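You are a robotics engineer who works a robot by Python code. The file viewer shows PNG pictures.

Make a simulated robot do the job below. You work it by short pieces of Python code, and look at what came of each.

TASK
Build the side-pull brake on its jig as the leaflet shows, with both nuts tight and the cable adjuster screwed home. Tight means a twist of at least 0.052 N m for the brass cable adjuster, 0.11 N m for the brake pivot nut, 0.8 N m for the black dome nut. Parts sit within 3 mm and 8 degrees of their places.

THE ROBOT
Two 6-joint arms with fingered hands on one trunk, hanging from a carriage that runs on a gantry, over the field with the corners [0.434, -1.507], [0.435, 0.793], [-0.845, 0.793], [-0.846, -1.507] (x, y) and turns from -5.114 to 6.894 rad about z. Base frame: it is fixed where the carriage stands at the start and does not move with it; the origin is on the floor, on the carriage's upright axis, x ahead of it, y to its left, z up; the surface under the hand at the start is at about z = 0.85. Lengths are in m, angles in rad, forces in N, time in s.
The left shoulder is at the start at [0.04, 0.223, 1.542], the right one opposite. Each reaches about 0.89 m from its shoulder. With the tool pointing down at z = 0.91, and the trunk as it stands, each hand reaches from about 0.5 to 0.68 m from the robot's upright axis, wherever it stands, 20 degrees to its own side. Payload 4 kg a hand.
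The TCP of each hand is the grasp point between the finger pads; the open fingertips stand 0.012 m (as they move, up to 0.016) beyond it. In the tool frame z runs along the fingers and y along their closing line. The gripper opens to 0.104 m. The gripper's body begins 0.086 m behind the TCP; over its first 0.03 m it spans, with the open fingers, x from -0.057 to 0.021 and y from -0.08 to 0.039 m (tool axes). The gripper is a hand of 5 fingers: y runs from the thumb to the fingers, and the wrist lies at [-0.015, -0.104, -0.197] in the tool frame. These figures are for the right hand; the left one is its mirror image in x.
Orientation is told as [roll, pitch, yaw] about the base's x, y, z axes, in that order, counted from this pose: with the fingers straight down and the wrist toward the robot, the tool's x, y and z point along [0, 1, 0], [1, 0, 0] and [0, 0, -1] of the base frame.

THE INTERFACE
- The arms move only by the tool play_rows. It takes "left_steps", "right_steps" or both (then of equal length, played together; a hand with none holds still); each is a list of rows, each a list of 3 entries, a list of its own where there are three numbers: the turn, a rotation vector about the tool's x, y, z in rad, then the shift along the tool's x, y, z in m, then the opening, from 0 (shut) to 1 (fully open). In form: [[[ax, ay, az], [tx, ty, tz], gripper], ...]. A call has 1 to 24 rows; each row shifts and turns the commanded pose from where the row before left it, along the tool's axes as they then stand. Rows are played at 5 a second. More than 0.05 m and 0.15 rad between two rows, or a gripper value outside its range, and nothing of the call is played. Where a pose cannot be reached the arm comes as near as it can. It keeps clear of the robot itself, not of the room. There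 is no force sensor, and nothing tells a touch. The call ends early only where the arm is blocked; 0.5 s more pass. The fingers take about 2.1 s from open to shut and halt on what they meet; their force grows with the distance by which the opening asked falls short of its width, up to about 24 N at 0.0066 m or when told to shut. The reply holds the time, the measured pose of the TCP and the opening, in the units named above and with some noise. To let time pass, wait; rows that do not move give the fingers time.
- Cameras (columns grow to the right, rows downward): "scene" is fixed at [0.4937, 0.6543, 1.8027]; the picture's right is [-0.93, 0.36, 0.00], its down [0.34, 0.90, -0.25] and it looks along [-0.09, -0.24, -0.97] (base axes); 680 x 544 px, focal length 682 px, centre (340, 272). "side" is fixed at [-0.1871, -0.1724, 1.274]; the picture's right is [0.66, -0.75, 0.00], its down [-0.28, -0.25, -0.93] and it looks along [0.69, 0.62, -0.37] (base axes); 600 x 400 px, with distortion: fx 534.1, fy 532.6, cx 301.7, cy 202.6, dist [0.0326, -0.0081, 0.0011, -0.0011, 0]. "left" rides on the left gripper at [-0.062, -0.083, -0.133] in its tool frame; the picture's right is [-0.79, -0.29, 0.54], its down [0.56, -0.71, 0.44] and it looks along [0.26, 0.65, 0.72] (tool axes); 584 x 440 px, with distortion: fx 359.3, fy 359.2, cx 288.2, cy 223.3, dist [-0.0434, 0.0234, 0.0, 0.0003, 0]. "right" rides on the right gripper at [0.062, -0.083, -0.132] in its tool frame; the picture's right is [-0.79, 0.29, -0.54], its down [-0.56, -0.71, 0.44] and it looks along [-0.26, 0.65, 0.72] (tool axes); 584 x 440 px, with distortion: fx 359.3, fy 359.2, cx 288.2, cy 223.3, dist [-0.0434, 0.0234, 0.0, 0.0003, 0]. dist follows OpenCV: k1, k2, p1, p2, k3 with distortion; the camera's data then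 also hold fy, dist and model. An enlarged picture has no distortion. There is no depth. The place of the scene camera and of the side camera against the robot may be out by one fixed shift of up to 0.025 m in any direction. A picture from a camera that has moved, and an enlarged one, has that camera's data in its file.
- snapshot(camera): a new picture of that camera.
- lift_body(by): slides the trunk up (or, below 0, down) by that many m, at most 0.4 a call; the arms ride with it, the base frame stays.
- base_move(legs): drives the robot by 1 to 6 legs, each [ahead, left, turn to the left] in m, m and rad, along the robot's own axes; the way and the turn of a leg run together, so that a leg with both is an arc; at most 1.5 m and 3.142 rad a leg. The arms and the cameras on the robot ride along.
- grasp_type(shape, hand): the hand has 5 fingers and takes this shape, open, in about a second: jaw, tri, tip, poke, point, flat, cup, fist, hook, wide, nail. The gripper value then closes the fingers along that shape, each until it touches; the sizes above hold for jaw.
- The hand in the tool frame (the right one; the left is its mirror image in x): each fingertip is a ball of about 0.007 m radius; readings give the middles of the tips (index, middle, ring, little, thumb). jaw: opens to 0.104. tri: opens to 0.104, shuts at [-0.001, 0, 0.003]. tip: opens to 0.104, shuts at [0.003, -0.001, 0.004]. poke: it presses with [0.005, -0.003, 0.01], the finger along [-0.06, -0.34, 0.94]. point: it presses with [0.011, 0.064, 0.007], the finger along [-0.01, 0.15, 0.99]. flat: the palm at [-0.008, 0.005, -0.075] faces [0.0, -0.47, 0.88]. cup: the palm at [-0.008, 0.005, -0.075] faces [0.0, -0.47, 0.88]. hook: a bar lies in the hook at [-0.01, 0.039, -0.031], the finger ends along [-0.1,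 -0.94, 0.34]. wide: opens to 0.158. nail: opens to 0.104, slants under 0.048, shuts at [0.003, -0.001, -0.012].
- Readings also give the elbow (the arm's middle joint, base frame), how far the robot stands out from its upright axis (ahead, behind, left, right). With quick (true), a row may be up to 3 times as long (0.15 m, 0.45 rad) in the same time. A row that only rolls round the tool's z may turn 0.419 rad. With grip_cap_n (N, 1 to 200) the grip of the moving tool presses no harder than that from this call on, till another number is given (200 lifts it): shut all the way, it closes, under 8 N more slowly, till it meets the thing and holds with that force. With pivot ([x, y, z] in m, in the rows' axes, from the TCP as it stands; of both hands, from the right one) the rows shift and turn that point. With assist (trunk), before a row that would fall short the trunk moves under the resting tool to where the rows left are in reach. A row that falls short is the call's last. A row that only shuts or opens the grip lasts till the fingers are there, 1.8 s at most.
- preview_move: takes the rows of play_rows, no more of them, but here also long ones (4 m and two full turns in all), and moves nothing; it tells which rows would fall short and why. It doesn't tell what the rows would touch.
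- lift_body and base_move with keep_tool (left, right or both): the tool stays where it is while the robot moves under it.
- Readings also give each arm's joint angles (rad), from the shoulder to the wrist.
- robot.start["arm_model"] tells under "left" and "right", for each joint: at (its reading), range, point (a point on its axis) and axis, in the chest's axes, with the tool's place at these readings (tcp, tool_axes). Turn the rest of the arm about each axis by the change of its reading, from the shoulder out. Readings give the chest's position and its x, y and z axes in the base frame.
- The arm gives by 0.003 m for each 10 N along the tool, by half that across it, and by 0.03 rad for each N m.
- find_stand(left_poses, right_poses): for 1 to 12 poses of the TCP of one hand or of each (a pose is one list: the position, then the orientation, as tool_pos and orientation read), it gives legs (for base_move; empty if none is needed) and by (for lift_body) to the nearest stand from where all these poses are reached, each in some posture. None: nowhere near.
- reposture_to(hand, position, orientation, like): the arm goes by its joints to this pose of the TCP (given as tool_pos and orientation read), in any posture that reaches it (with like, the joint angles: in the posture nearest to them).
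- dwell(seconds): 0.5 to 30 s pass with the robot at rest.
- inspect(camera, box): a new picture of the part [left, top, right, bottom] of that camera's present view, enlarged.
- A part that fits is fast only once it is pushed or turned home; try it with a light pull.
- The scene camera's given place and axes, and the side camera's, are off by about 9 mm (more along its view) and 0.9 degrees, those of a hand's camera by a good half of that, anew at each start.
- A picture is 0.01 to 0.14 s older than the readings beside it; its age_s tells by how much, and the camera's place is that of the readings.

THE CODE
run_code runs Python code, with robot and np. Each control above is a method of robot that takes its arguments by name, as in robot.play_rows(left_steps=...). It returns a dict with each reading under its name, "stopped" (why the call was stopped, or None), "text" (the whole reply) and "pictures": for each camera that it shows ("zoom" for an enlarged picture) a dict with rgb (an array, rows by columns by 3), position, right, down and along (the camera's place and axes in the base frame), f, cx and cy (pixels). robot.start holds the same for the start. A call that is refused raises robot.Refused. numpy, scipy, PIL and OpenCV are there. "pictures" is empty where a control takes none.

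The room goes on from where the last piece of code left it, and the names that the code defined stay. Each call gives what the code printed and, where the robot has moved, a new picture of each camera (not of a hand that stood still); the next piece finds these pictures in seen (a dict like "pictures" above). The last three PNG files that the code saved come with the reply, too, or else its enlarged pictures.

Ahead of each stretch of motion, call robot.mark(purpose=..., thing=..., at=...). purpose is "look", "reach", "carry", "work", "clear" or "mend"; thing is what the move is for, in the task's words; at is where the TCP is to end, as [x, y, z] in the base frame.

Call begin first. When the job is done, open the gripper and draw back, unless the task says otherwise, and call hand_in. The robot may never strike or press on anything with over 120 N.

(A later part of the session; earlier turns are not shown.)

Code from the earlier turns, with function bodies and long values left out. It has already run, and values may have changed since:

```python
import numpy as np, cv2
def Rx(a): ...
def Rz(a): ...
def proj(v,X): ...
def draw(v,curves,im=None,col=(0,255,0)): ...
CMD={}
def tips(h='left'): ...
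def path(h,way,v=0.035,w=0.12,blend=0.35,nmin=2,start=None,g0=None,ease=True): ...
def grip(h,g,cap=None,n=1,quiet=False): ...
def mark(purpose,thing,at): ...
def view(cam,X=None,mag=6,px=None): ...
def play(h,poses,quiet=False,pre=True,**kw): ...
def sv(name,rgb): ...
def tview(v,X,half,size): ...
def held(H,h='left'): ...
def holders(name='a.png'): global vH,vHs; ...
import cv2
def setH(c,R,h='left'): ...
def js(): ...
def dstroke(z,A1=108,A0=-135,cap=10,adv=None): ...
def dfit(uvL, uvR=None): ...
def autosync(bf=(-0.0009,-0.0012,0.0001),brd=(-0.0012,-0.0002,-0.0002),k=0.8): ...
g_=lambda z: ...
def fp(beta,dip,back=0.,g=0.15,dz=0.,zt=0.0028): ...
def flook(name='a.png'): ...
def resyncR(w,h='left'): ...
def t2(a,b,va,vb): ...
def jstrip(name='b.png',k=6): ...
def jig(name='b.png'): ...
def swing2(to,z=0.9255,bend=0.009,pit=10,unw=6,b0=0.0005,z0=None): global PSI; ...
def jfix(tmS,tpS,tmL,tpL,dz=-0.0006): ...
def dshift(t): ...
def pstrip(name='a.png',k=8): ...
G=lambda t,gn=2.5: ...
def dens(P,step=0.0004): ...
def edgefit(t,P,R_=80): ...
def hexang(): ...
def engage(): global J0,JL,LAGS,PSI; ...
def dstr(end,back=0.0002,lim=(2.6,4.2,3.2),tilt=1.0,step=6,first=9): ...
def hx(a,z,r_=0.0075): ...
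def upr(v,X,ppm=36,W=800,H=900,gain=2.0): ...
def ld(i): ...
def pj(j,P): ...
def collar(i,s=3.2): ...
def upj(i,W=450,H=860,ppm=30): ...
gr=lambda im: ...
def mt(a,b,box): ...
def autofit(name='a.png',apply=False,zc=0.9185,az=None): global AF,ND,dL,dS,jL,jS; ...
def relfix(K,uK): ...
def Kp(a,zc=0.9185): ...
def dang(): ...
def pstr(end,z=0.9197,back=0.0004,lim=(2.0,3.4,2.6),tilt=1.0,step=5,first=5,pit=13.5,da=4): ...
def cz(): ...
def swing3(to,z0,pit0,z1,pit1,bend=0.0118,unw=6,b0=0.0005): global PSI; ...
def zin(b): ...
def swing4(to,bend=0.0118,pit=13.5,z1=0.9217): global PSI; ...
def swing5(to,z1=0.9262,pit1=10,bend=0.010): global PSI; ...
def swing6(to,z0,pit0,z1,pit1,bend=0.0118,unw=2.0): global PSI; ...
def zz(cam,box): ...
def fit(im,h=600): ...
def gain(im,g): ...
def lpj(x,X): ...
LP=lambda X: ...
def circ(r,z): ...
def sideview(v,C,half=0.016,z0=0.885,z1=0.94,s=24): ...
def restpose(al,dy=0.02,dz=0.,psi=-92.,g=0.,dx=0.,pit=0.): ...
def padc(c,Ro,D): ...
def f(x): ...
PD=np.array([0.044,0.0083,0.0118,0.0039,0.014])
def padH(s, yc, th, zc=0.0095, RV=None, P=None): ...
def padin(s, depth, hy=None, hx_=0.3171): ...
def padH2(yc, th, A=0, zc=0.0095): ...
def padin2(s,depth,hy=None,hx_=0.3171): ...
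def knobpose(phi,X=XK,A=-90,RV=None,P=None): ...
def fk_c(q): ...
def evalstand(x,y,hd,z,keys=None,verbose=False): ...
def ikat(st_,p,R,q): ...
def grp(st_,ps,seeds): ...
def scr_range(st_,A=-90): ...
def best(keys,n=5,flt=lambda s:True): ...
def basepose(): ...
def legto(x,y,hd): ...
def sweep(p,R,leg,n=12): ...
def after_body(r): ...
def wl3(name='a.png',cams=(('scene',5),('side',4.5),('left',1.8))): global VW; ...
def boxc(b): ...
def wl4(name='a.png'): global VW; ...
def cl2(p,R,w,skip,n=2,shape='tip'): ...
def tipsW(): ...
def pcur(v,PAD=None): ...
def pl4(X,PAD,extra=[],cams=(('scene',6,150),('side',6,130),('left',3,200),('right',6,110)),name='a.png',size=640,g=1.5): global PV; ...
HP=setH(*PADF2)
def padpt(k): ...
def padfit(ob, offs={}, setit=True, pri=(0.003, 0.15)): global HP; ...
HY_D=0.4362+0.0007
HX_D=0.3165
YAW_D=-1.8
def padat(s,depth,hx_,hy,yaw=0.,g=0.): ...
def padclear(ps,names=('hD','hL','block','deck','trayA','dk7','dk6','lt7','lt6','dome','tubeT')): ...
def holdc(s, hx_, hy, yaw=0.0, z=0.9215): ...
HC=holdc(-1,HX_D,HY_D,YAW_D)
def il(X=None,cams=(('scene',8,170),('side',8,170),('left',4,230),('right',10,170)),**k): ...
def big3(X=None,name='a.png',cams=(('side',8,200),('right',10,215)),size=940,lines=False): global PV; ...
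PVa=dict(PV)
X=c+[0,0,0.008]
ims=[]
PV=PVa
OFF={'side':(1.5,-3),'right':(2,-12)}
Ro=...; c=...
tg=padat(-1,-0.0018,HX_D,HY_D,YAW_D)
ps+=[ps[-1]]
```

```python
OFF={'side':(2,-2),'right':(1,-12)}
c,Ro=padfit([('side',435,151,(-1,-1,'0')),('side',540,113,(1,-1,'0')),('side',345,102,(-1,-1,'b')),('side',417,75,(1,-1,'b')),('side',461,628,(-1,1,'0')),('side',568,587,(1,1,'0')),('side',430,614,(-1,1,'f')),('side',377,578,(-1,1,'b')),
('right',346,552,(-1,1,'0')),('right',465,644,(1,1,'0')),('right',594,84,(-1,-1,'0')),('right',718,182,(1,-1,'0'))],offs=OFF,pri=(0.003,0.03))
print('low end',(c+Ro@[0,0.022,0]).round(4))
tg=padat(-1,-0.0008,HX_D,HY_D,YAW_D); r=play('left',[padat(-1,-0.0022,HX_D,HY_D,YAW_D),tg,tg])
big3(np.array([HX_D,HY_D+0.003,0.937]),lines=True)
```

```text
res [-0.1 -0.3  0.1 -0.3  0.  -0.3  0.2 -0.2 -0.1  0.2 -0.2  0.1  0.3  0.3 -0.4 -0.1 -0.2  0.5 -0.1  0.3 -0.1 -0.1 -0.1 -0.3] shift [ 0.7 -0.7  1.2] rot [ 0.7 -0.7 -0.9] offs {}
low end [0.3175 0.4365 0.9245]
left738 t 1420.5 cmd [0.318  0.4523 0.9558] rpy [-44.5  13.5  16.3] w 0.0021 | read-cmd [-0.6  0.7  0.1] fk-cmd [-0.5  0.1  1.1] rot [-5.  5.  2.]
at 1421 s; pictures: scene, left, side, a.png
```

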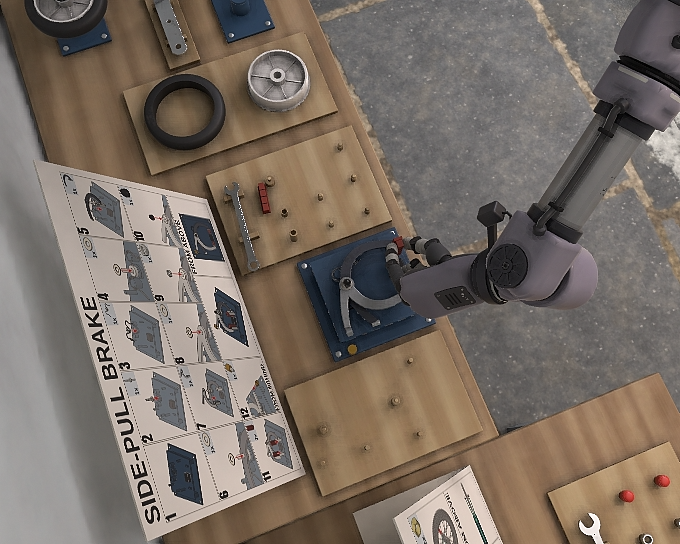

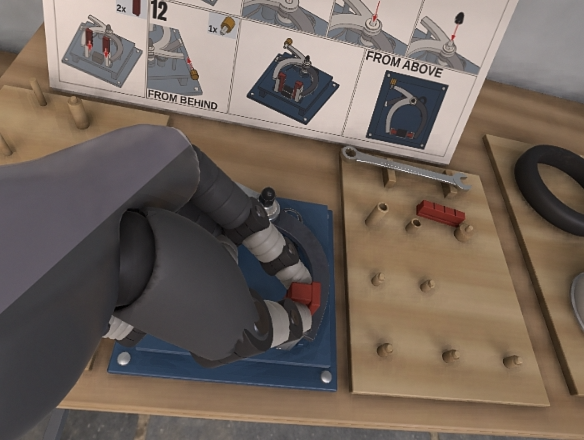

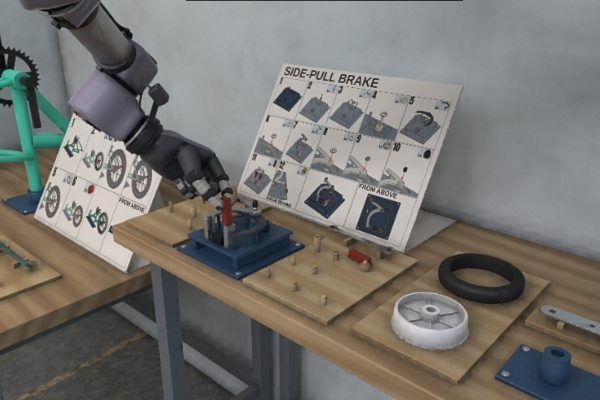

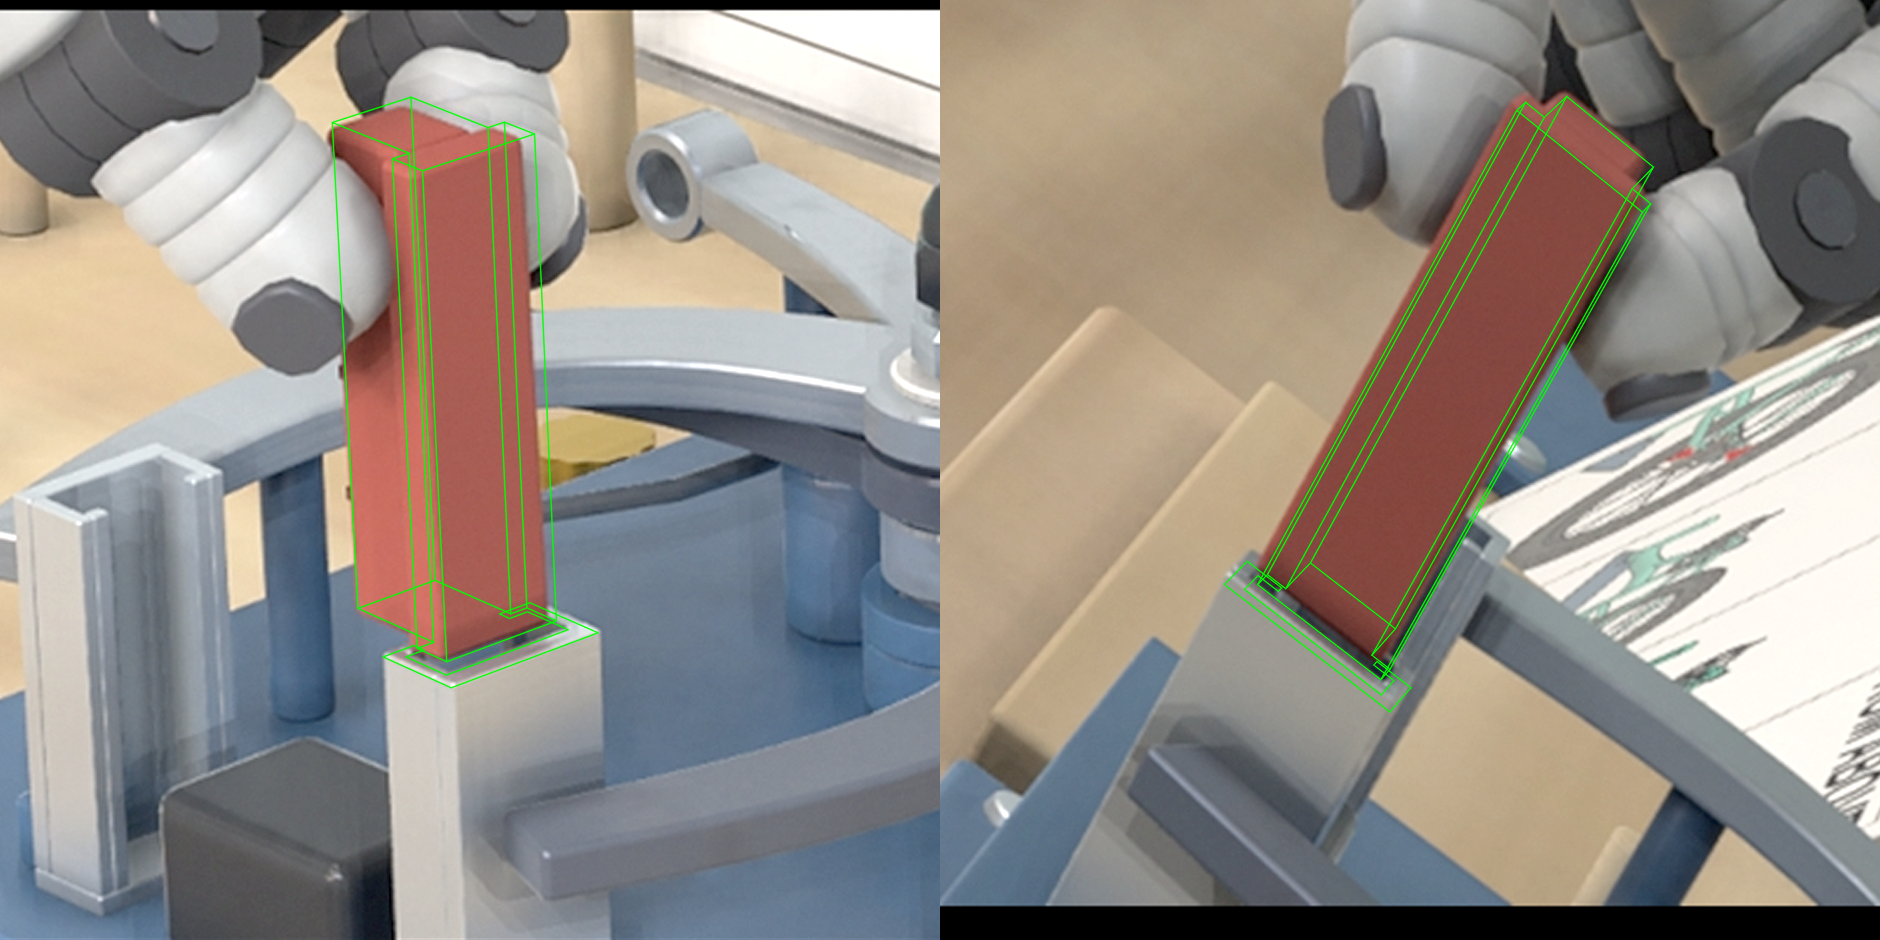

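```python
c,Ro=held(HP); HP=setH(c+[-0.0001,0.00045,0],Ro)
r=play('left',[padat(-1,d,HX_D,HY_D,YAW_D) for d in (0.0,0.0015,0.004,0.004)])
big3(np.array([HX_D,HY_D+0.003,0.935]),lines=True)
```

```text
left739 t 1421.6 cmd [0.3181 0.4519 0.951 ] rpy [-44.5  13.3  16.3] w 0.0025 | read-cmd [-1.3 -1.   0.3] fk-cmd [-0.6 -0.5  0.4] rot [-4.  3.  2.]
at 1422 s; pictures: scene, left, side, a.png
```

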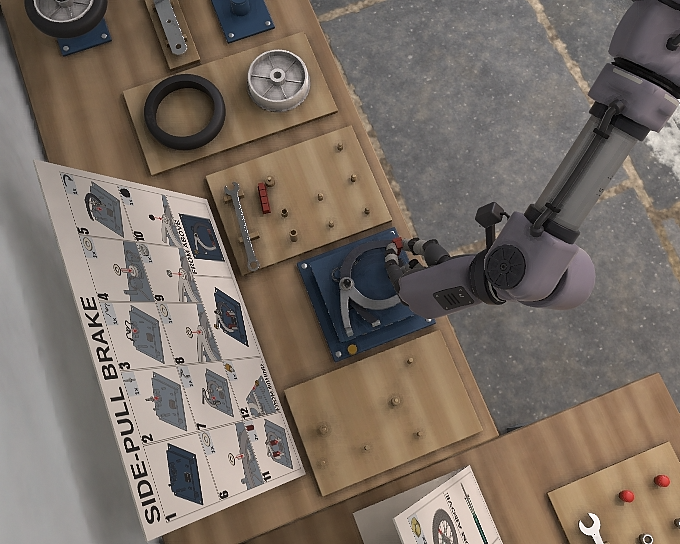

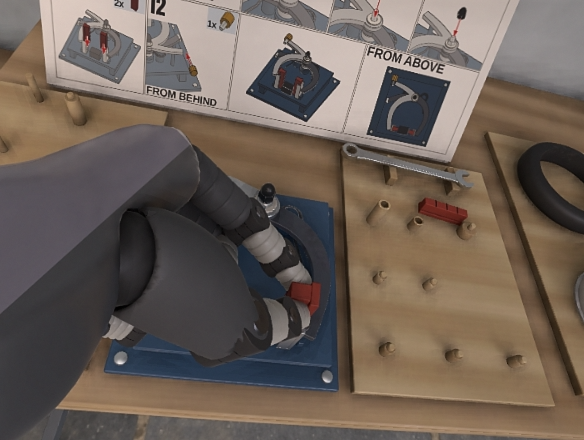

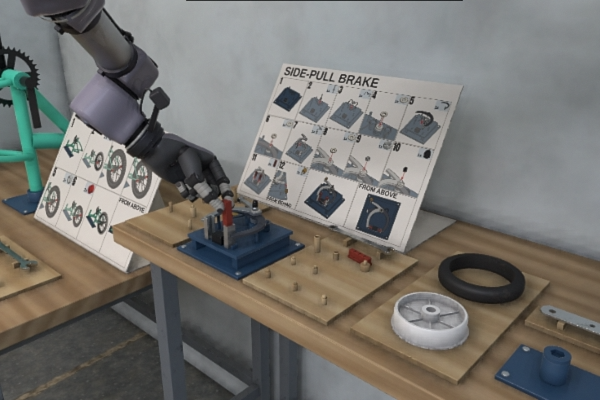

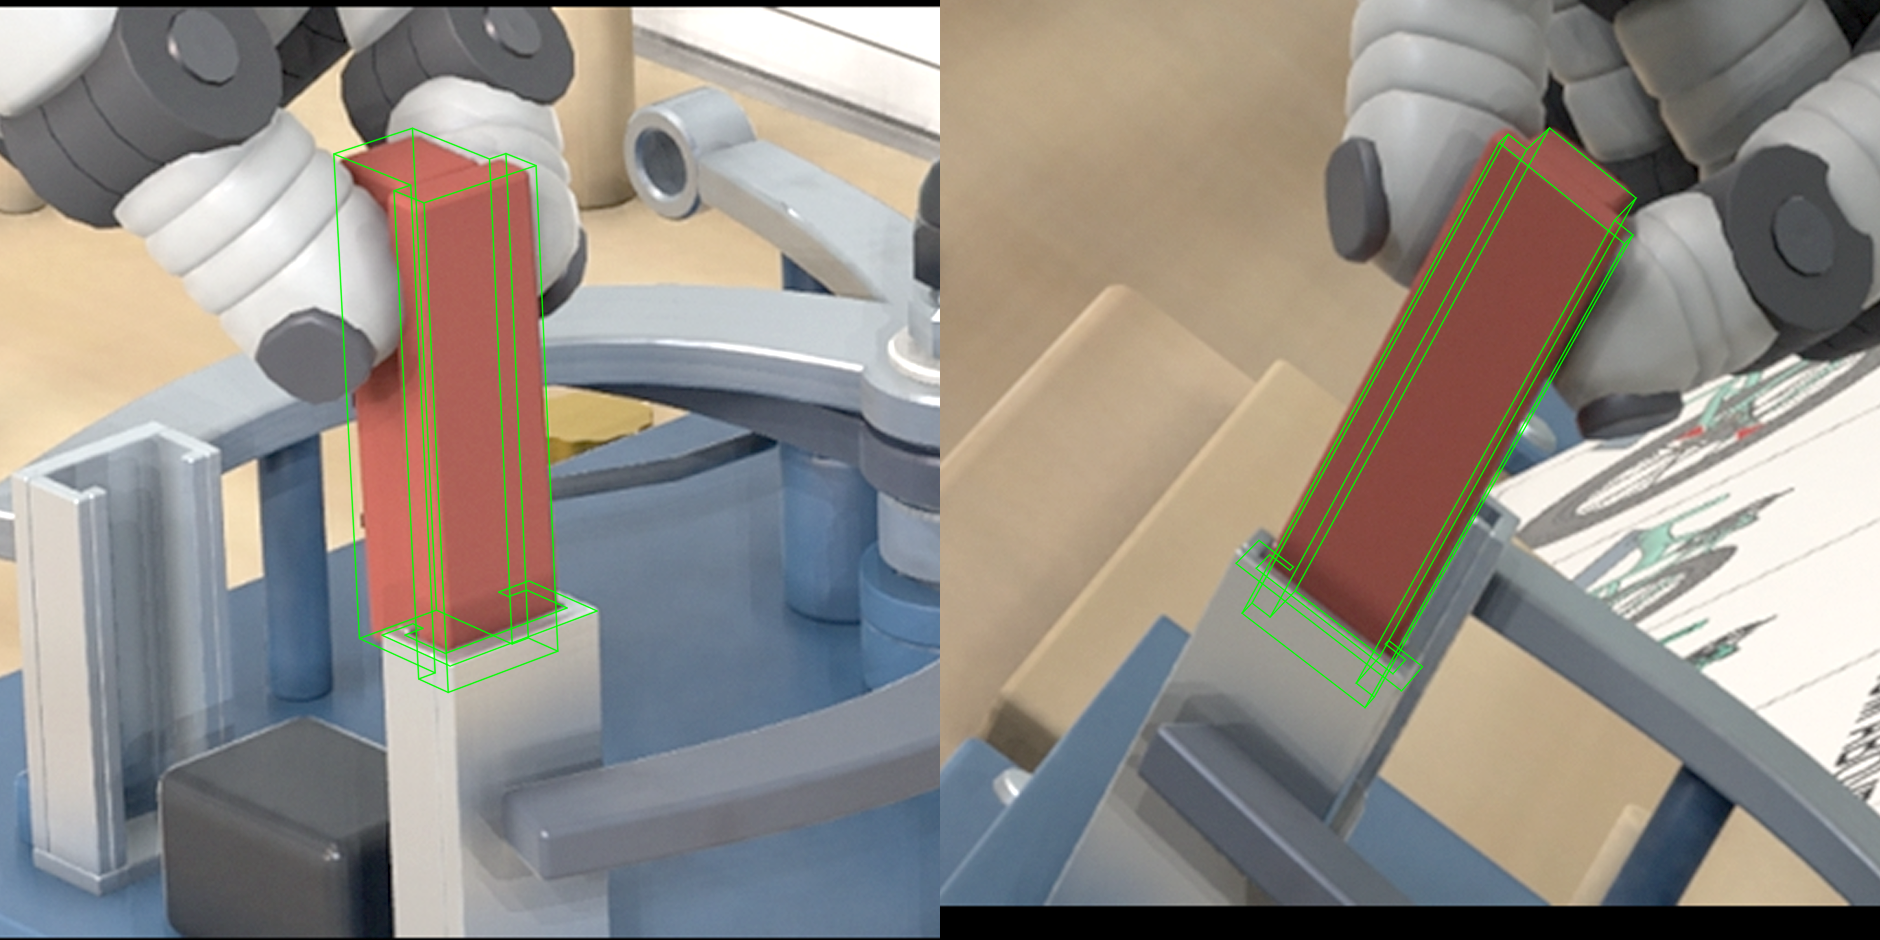

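```python
mark('work','red pad',list(padat(-1,0.027,0.3171,0.4345,0)[0]))
ps=[padat(-1,d,HX_D,HY_D,YAW_D) for d in (0.008,0.013,0.017)]
ps+=[padat(-1,0.018+0.001*f,HX_D+0.0004*f,HY_D-0.0026*f,YAW_D*(1-f)) for f in (0.4,0.8,1,1)]
r=play('left',ps)
HC=holdc(-1,0.3169,HY_D-0.0026,0)
big3(np.array([HX_D,HY_D+0.003,0.92]),lines=True)
```

```text
left740 t 1423.1 cmd [0.3181 0.4493 0.936 ] rpy [-44.   13.1  18. ] w 0.0028 | read-cmd [-2.   0.9  1.3] fk-cmd [-0.5 -0.   1.3] rot [ 5.  2. -2.]
at 1423 s; pictures: scene, left, side, a.png
```

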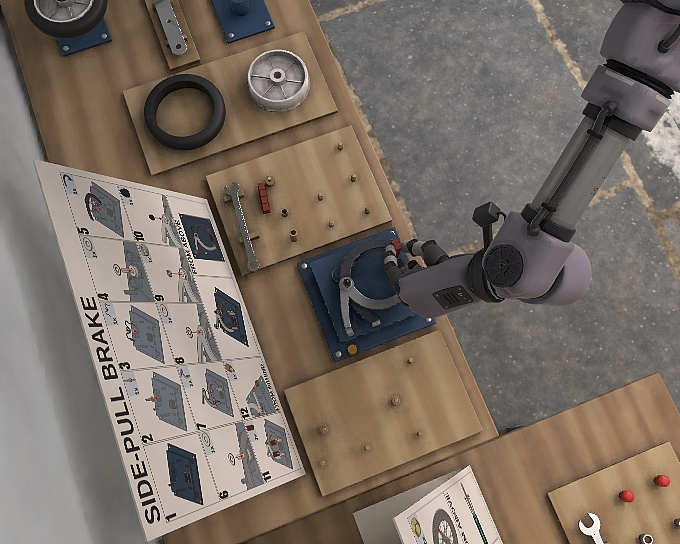

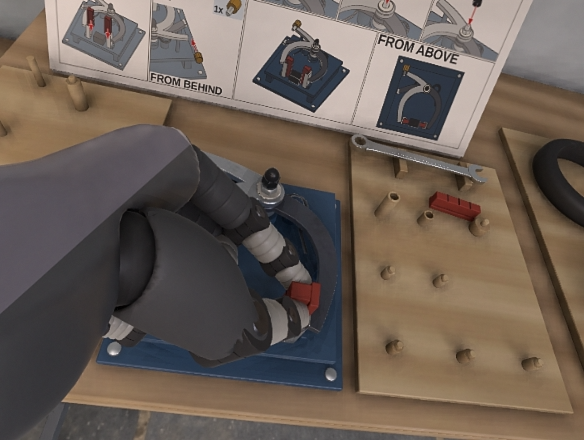

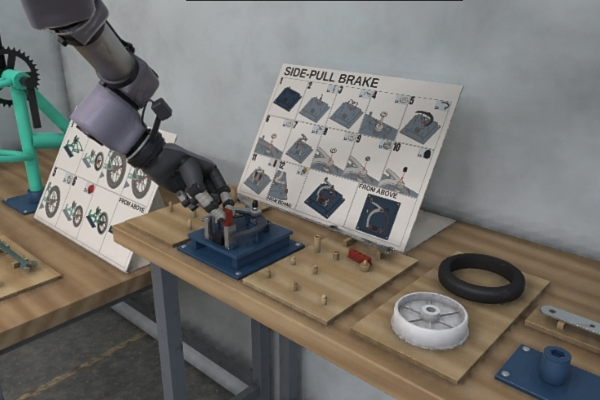

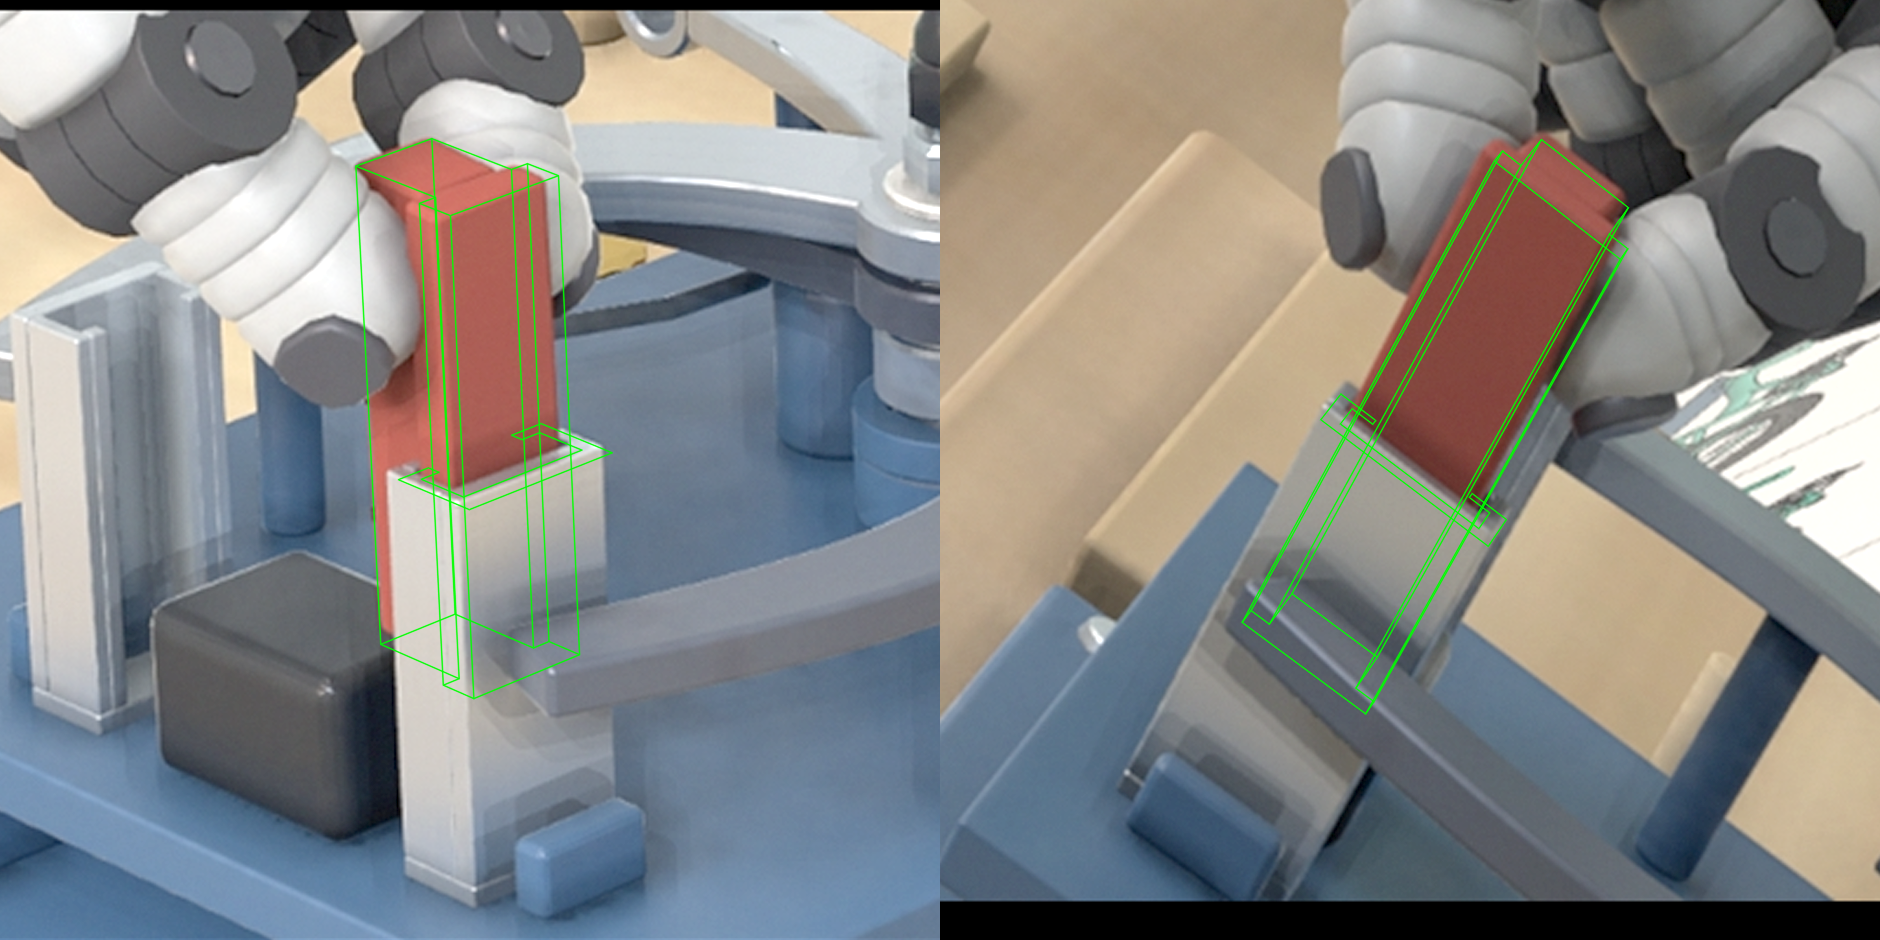

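```python
import inspect as _i
HC=holdc(-1,0.3169,0.4346,0)
big3(name='a.png',lines=False)
holders('b.png')
print(held(HP))
```

```text
(array([0.3169, 0.4343, 0.9245]), array([[ 1.,  0., -0.],
       [ 0.,  0.,  1.],
       [ 0., -1.,  0.]]))
at 1423 s; pictures: a.png, b.png
```

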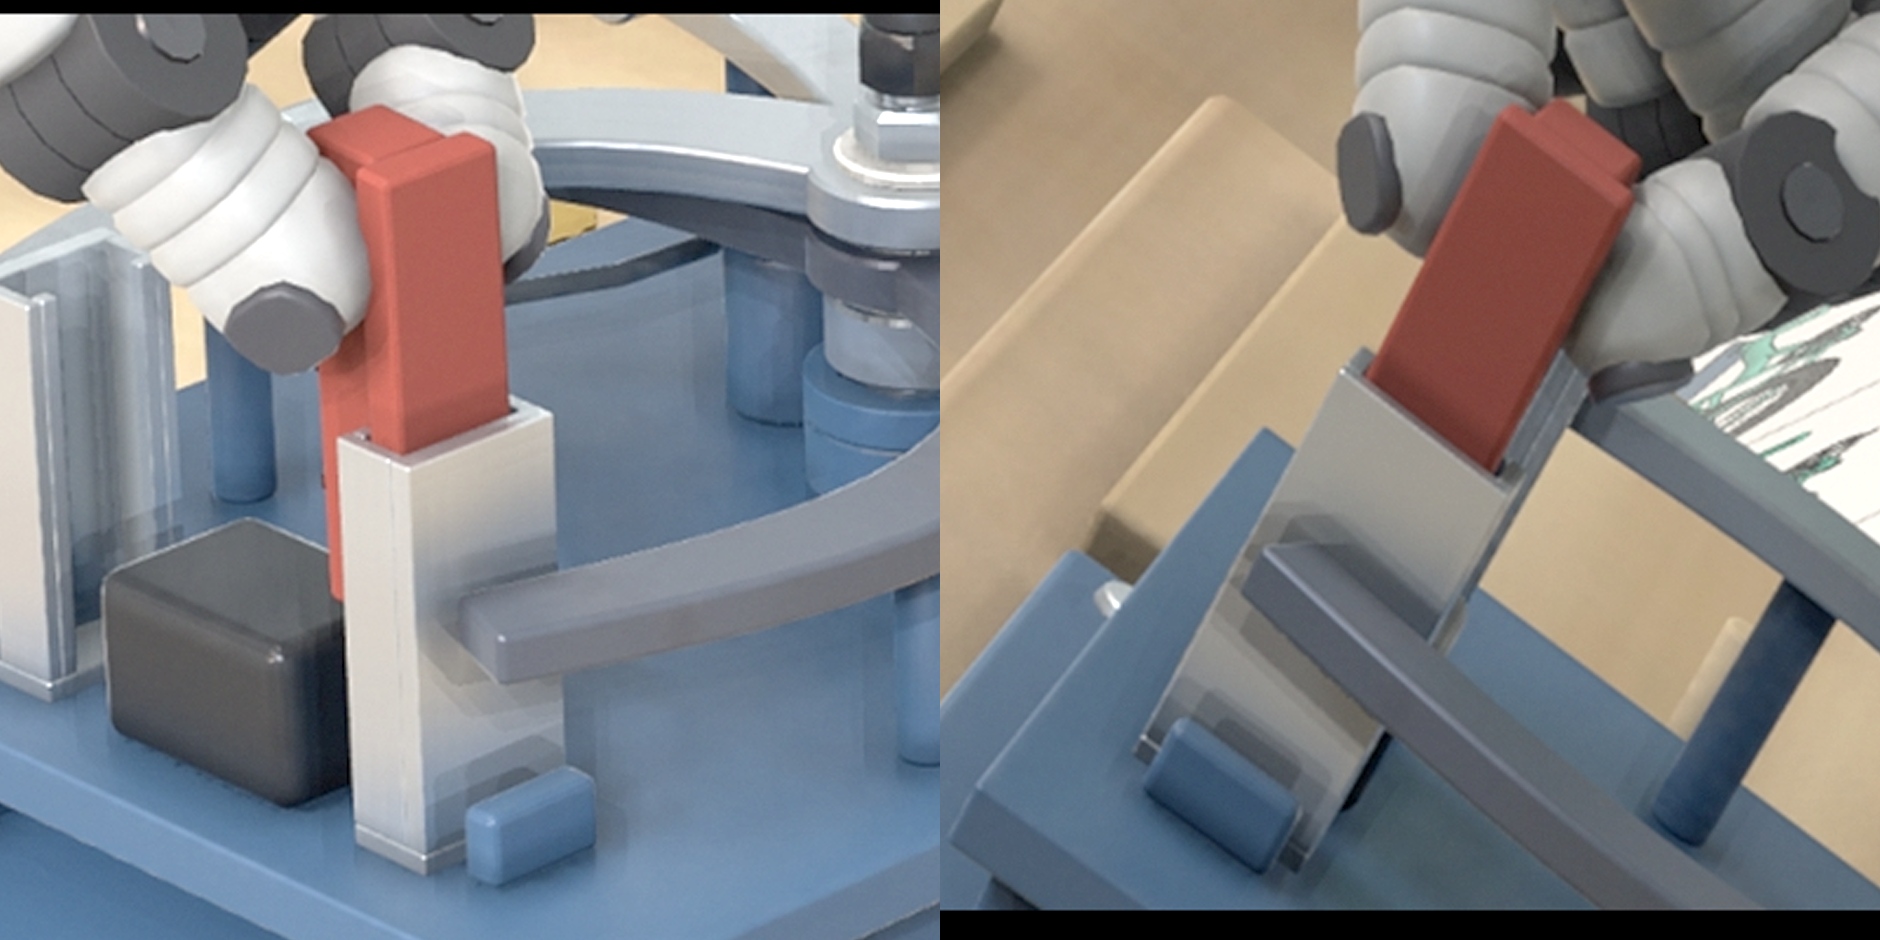

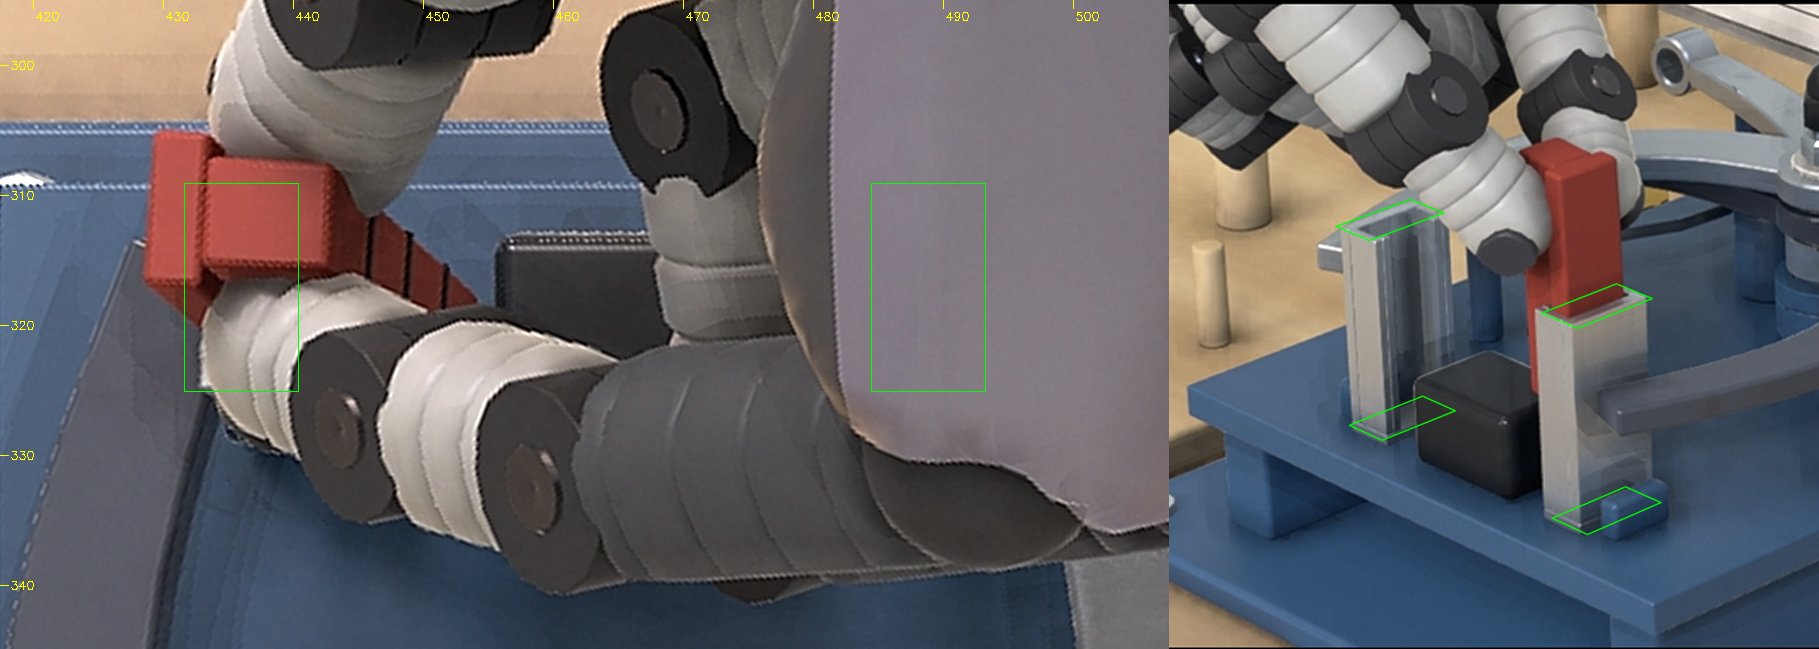

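```python
ps=path('left',[padat(-1,0.0205,0.3169,0.4336),padat(-1,0.0255,0.3169,0.4338)],v=0.012)
mark('carry','brake pad',ps[-1][0])
r=play('left',ps)
big3(name='a.png',lines=True)
```

```text
left741 t 1424.0 cmd [0.3181 0.4488 0.9295] rpy [-44.1  13.1  18.1] w 0.0028 | read-cmd [-0.6  0.9  0.5] fk-cmd [0.  1.3 1.2] rot [ 5.  1. -0.]
at 1424 s; pictures: scene, left, side, a.png
```

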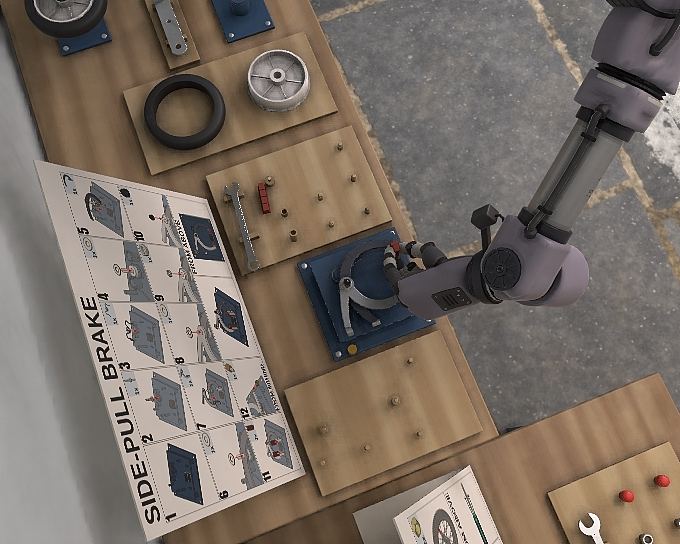

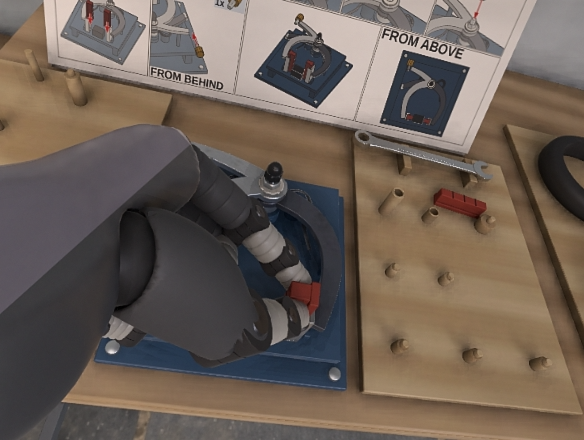

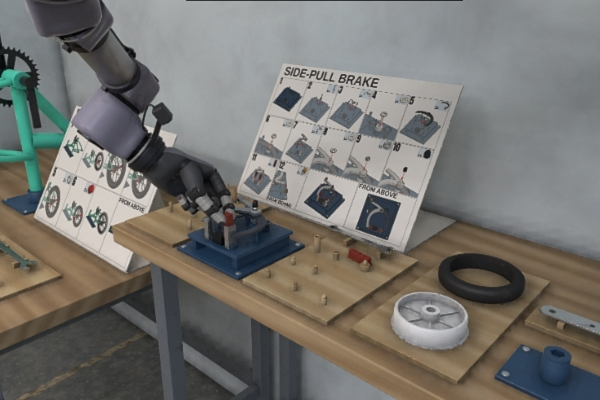

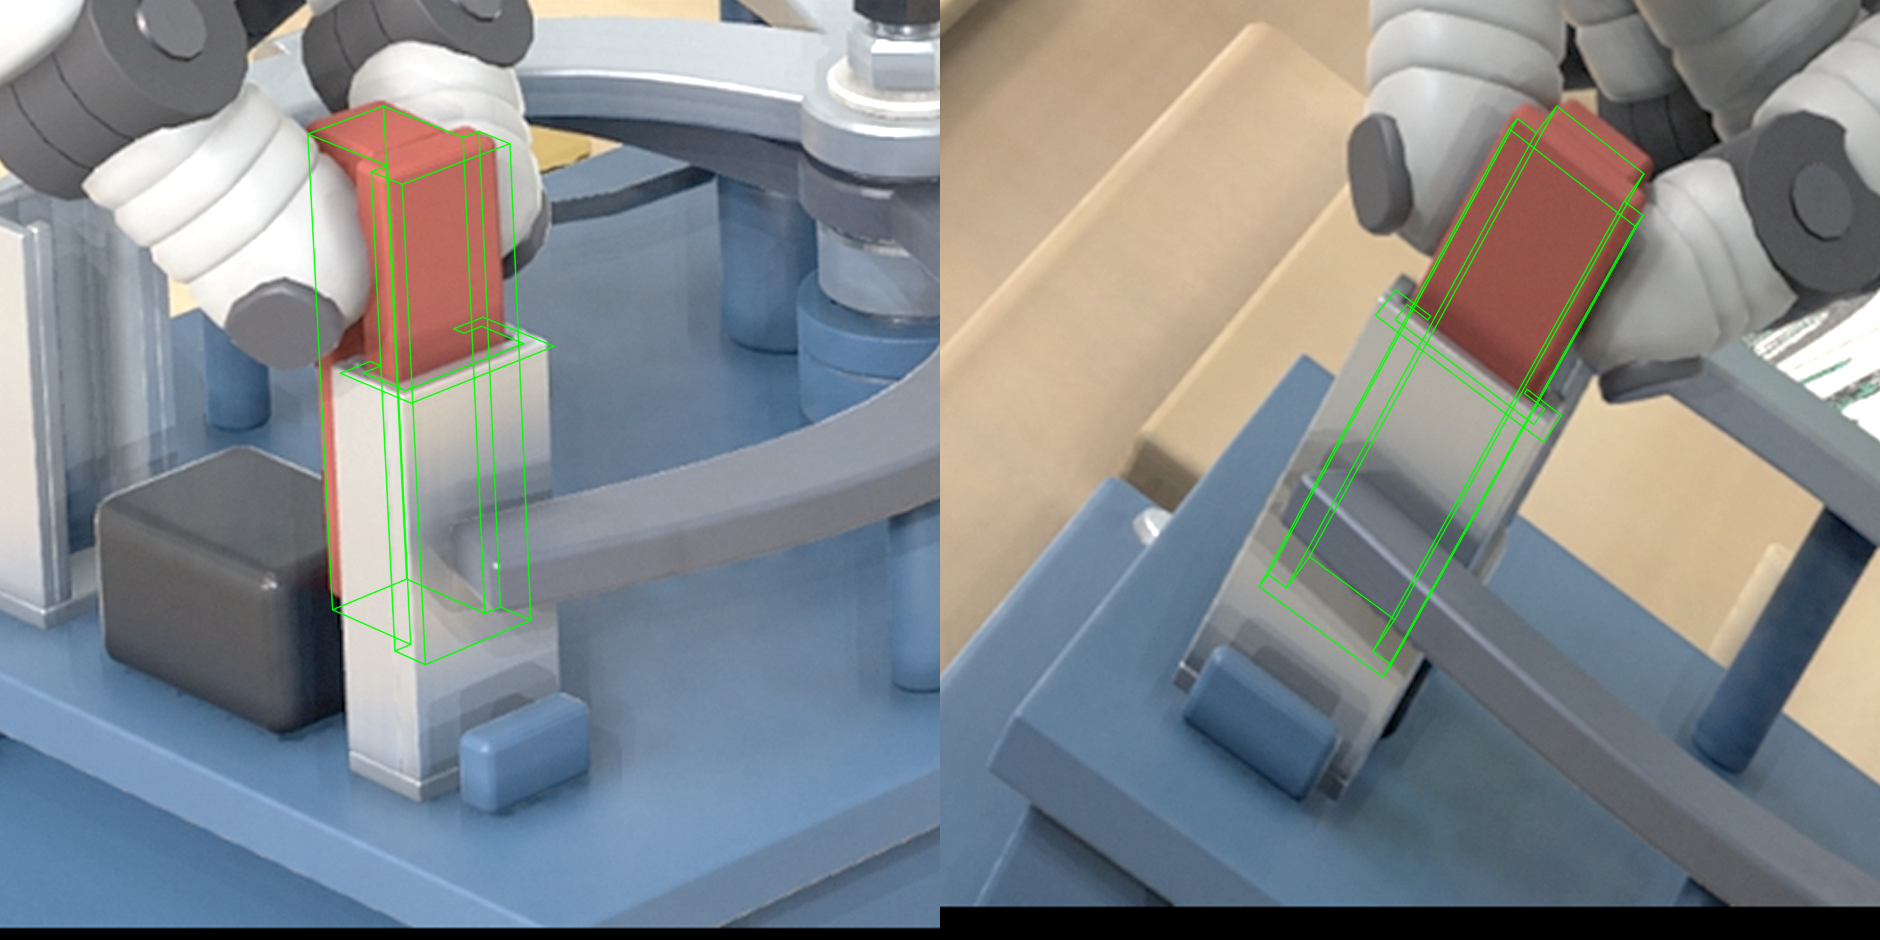

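```python
mark('clear','brake pad',CMD['left'][0])
r=grip('left',0.15,cap=200)
big3(X=np.array([0.3169,0.4343,0.915]),name='a.png',lines=False)
```

```text
left742 t 1425.5 cmd [0.3181 0.4488 0.9295] rpy [-44.1  13.1  18.1] w 0.0136 | read-cmd [-0.6  0.8  0.5] fk-cmd [-0.5  1.3  1. ] rot [ 5.  1. -0.]
at 1426 s; pictures: scene, left, side, a.png
```

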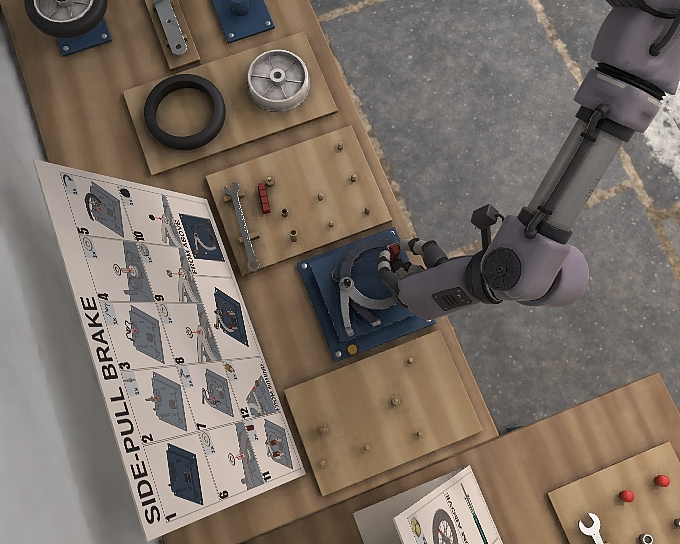

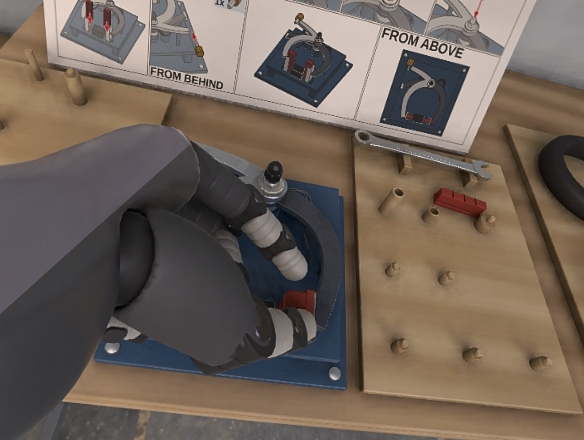

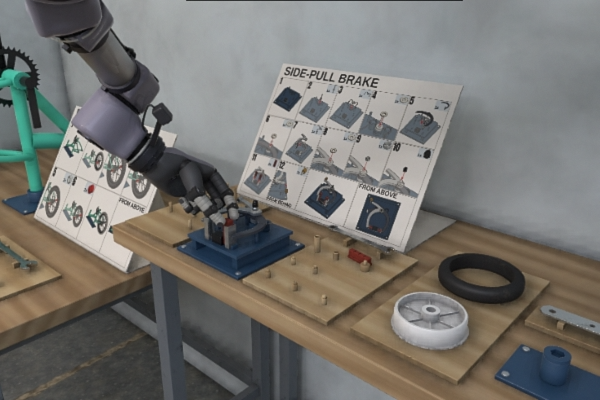

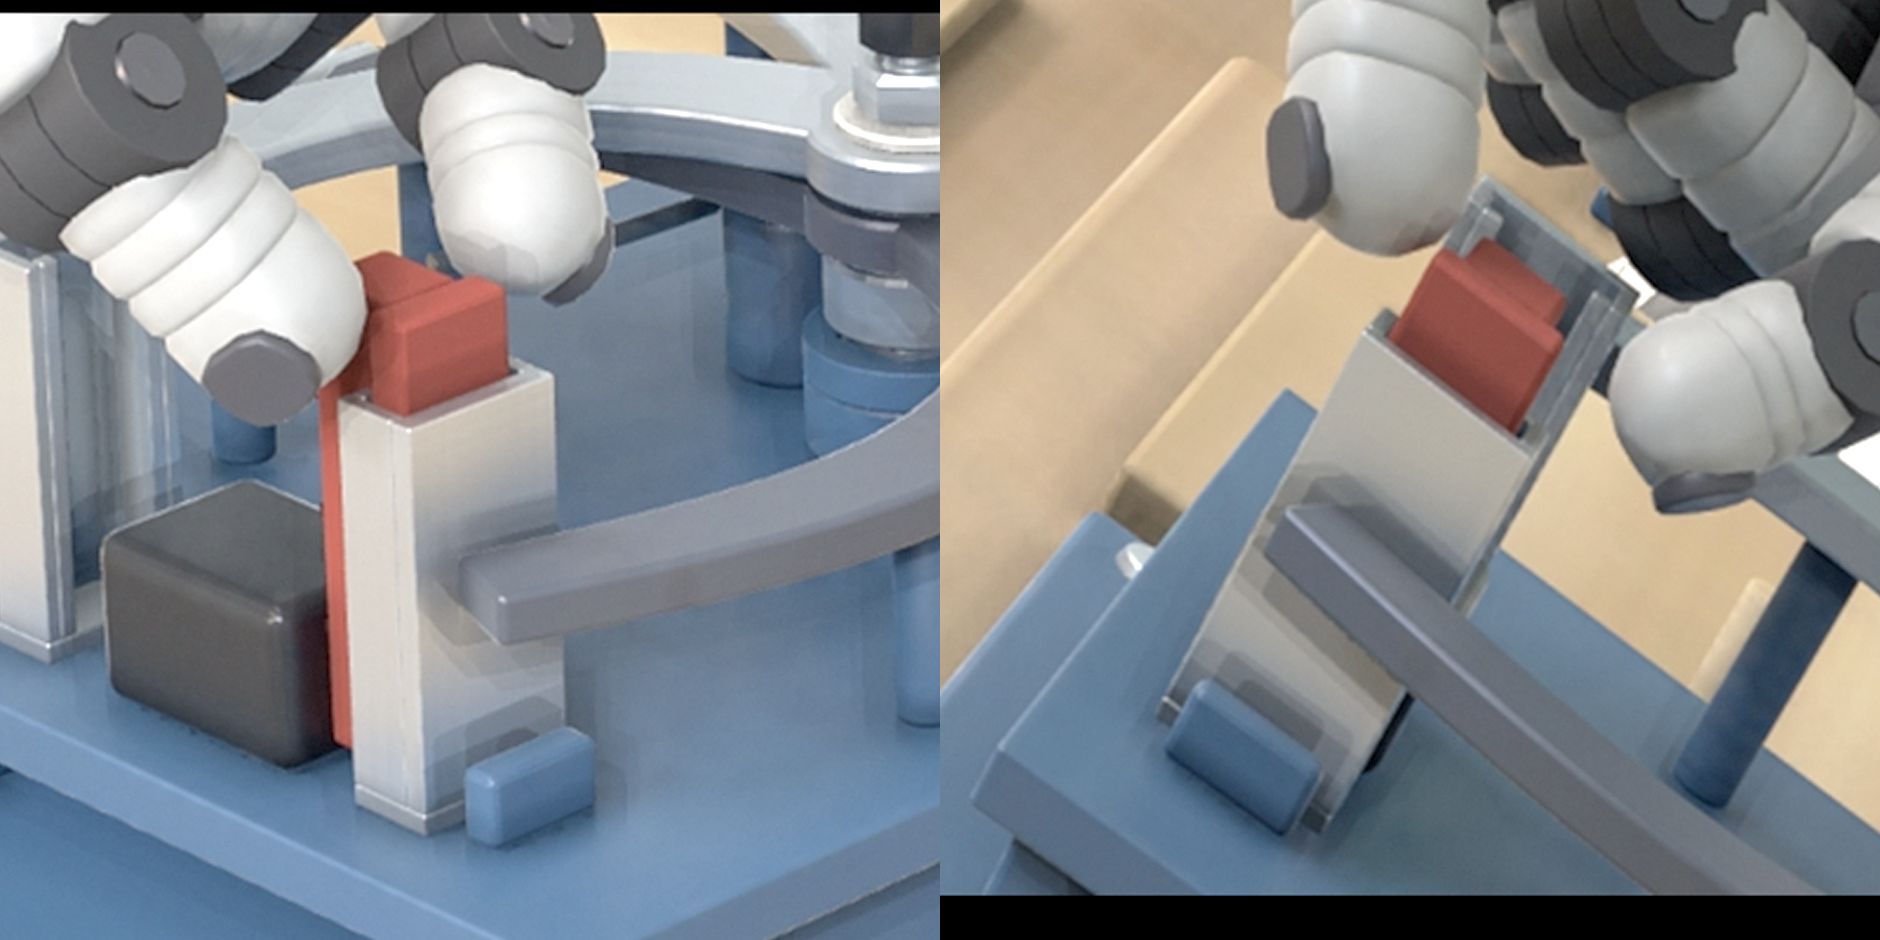

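```python
def padpic(s,depth,hx_,hy,name='a.png',cams=(('side',8,200),('right',10,215)),size=940):
    global PV
    Ro=Rx(np.radians(90*s)); c=np.array([hx_,hy,0.9215-depth+PD[0]/2]); X=np.array([hx_,hy,0.912]); ims=[]; PV={}
    for cm,m,h_ in cams:
        t=tview(view(cm,X,m),X,h_,size); PV[cm]=t; ims.append(draw(G(t,1.5),padc(c,Ro,PD)+holdc(s,hx_,hy)))
    sv(name,np.hstack(ims))
padpic(-1,0.0355,0.3169,0.4349)
r=robot.inspect(camera='left',box=[40,0,220,100]); sv('b.png',cv2.resize(r['pictures']['zoom']['rgb'],None,fx=1.5,fy=1.5,interpolation=cv2.INTER_CUBIC))
r=robot.inspect(camera='left',box=[245,25,365,115]); sv('c.png',cv2.resize(r['pictures']['zoom']['rgb'],None,fx=1.8,fy=1.8,interpolation=cv2.INTER_CUBIC))
```

```text
at 1426 s; pictures: a.png, b.png, c.png
```

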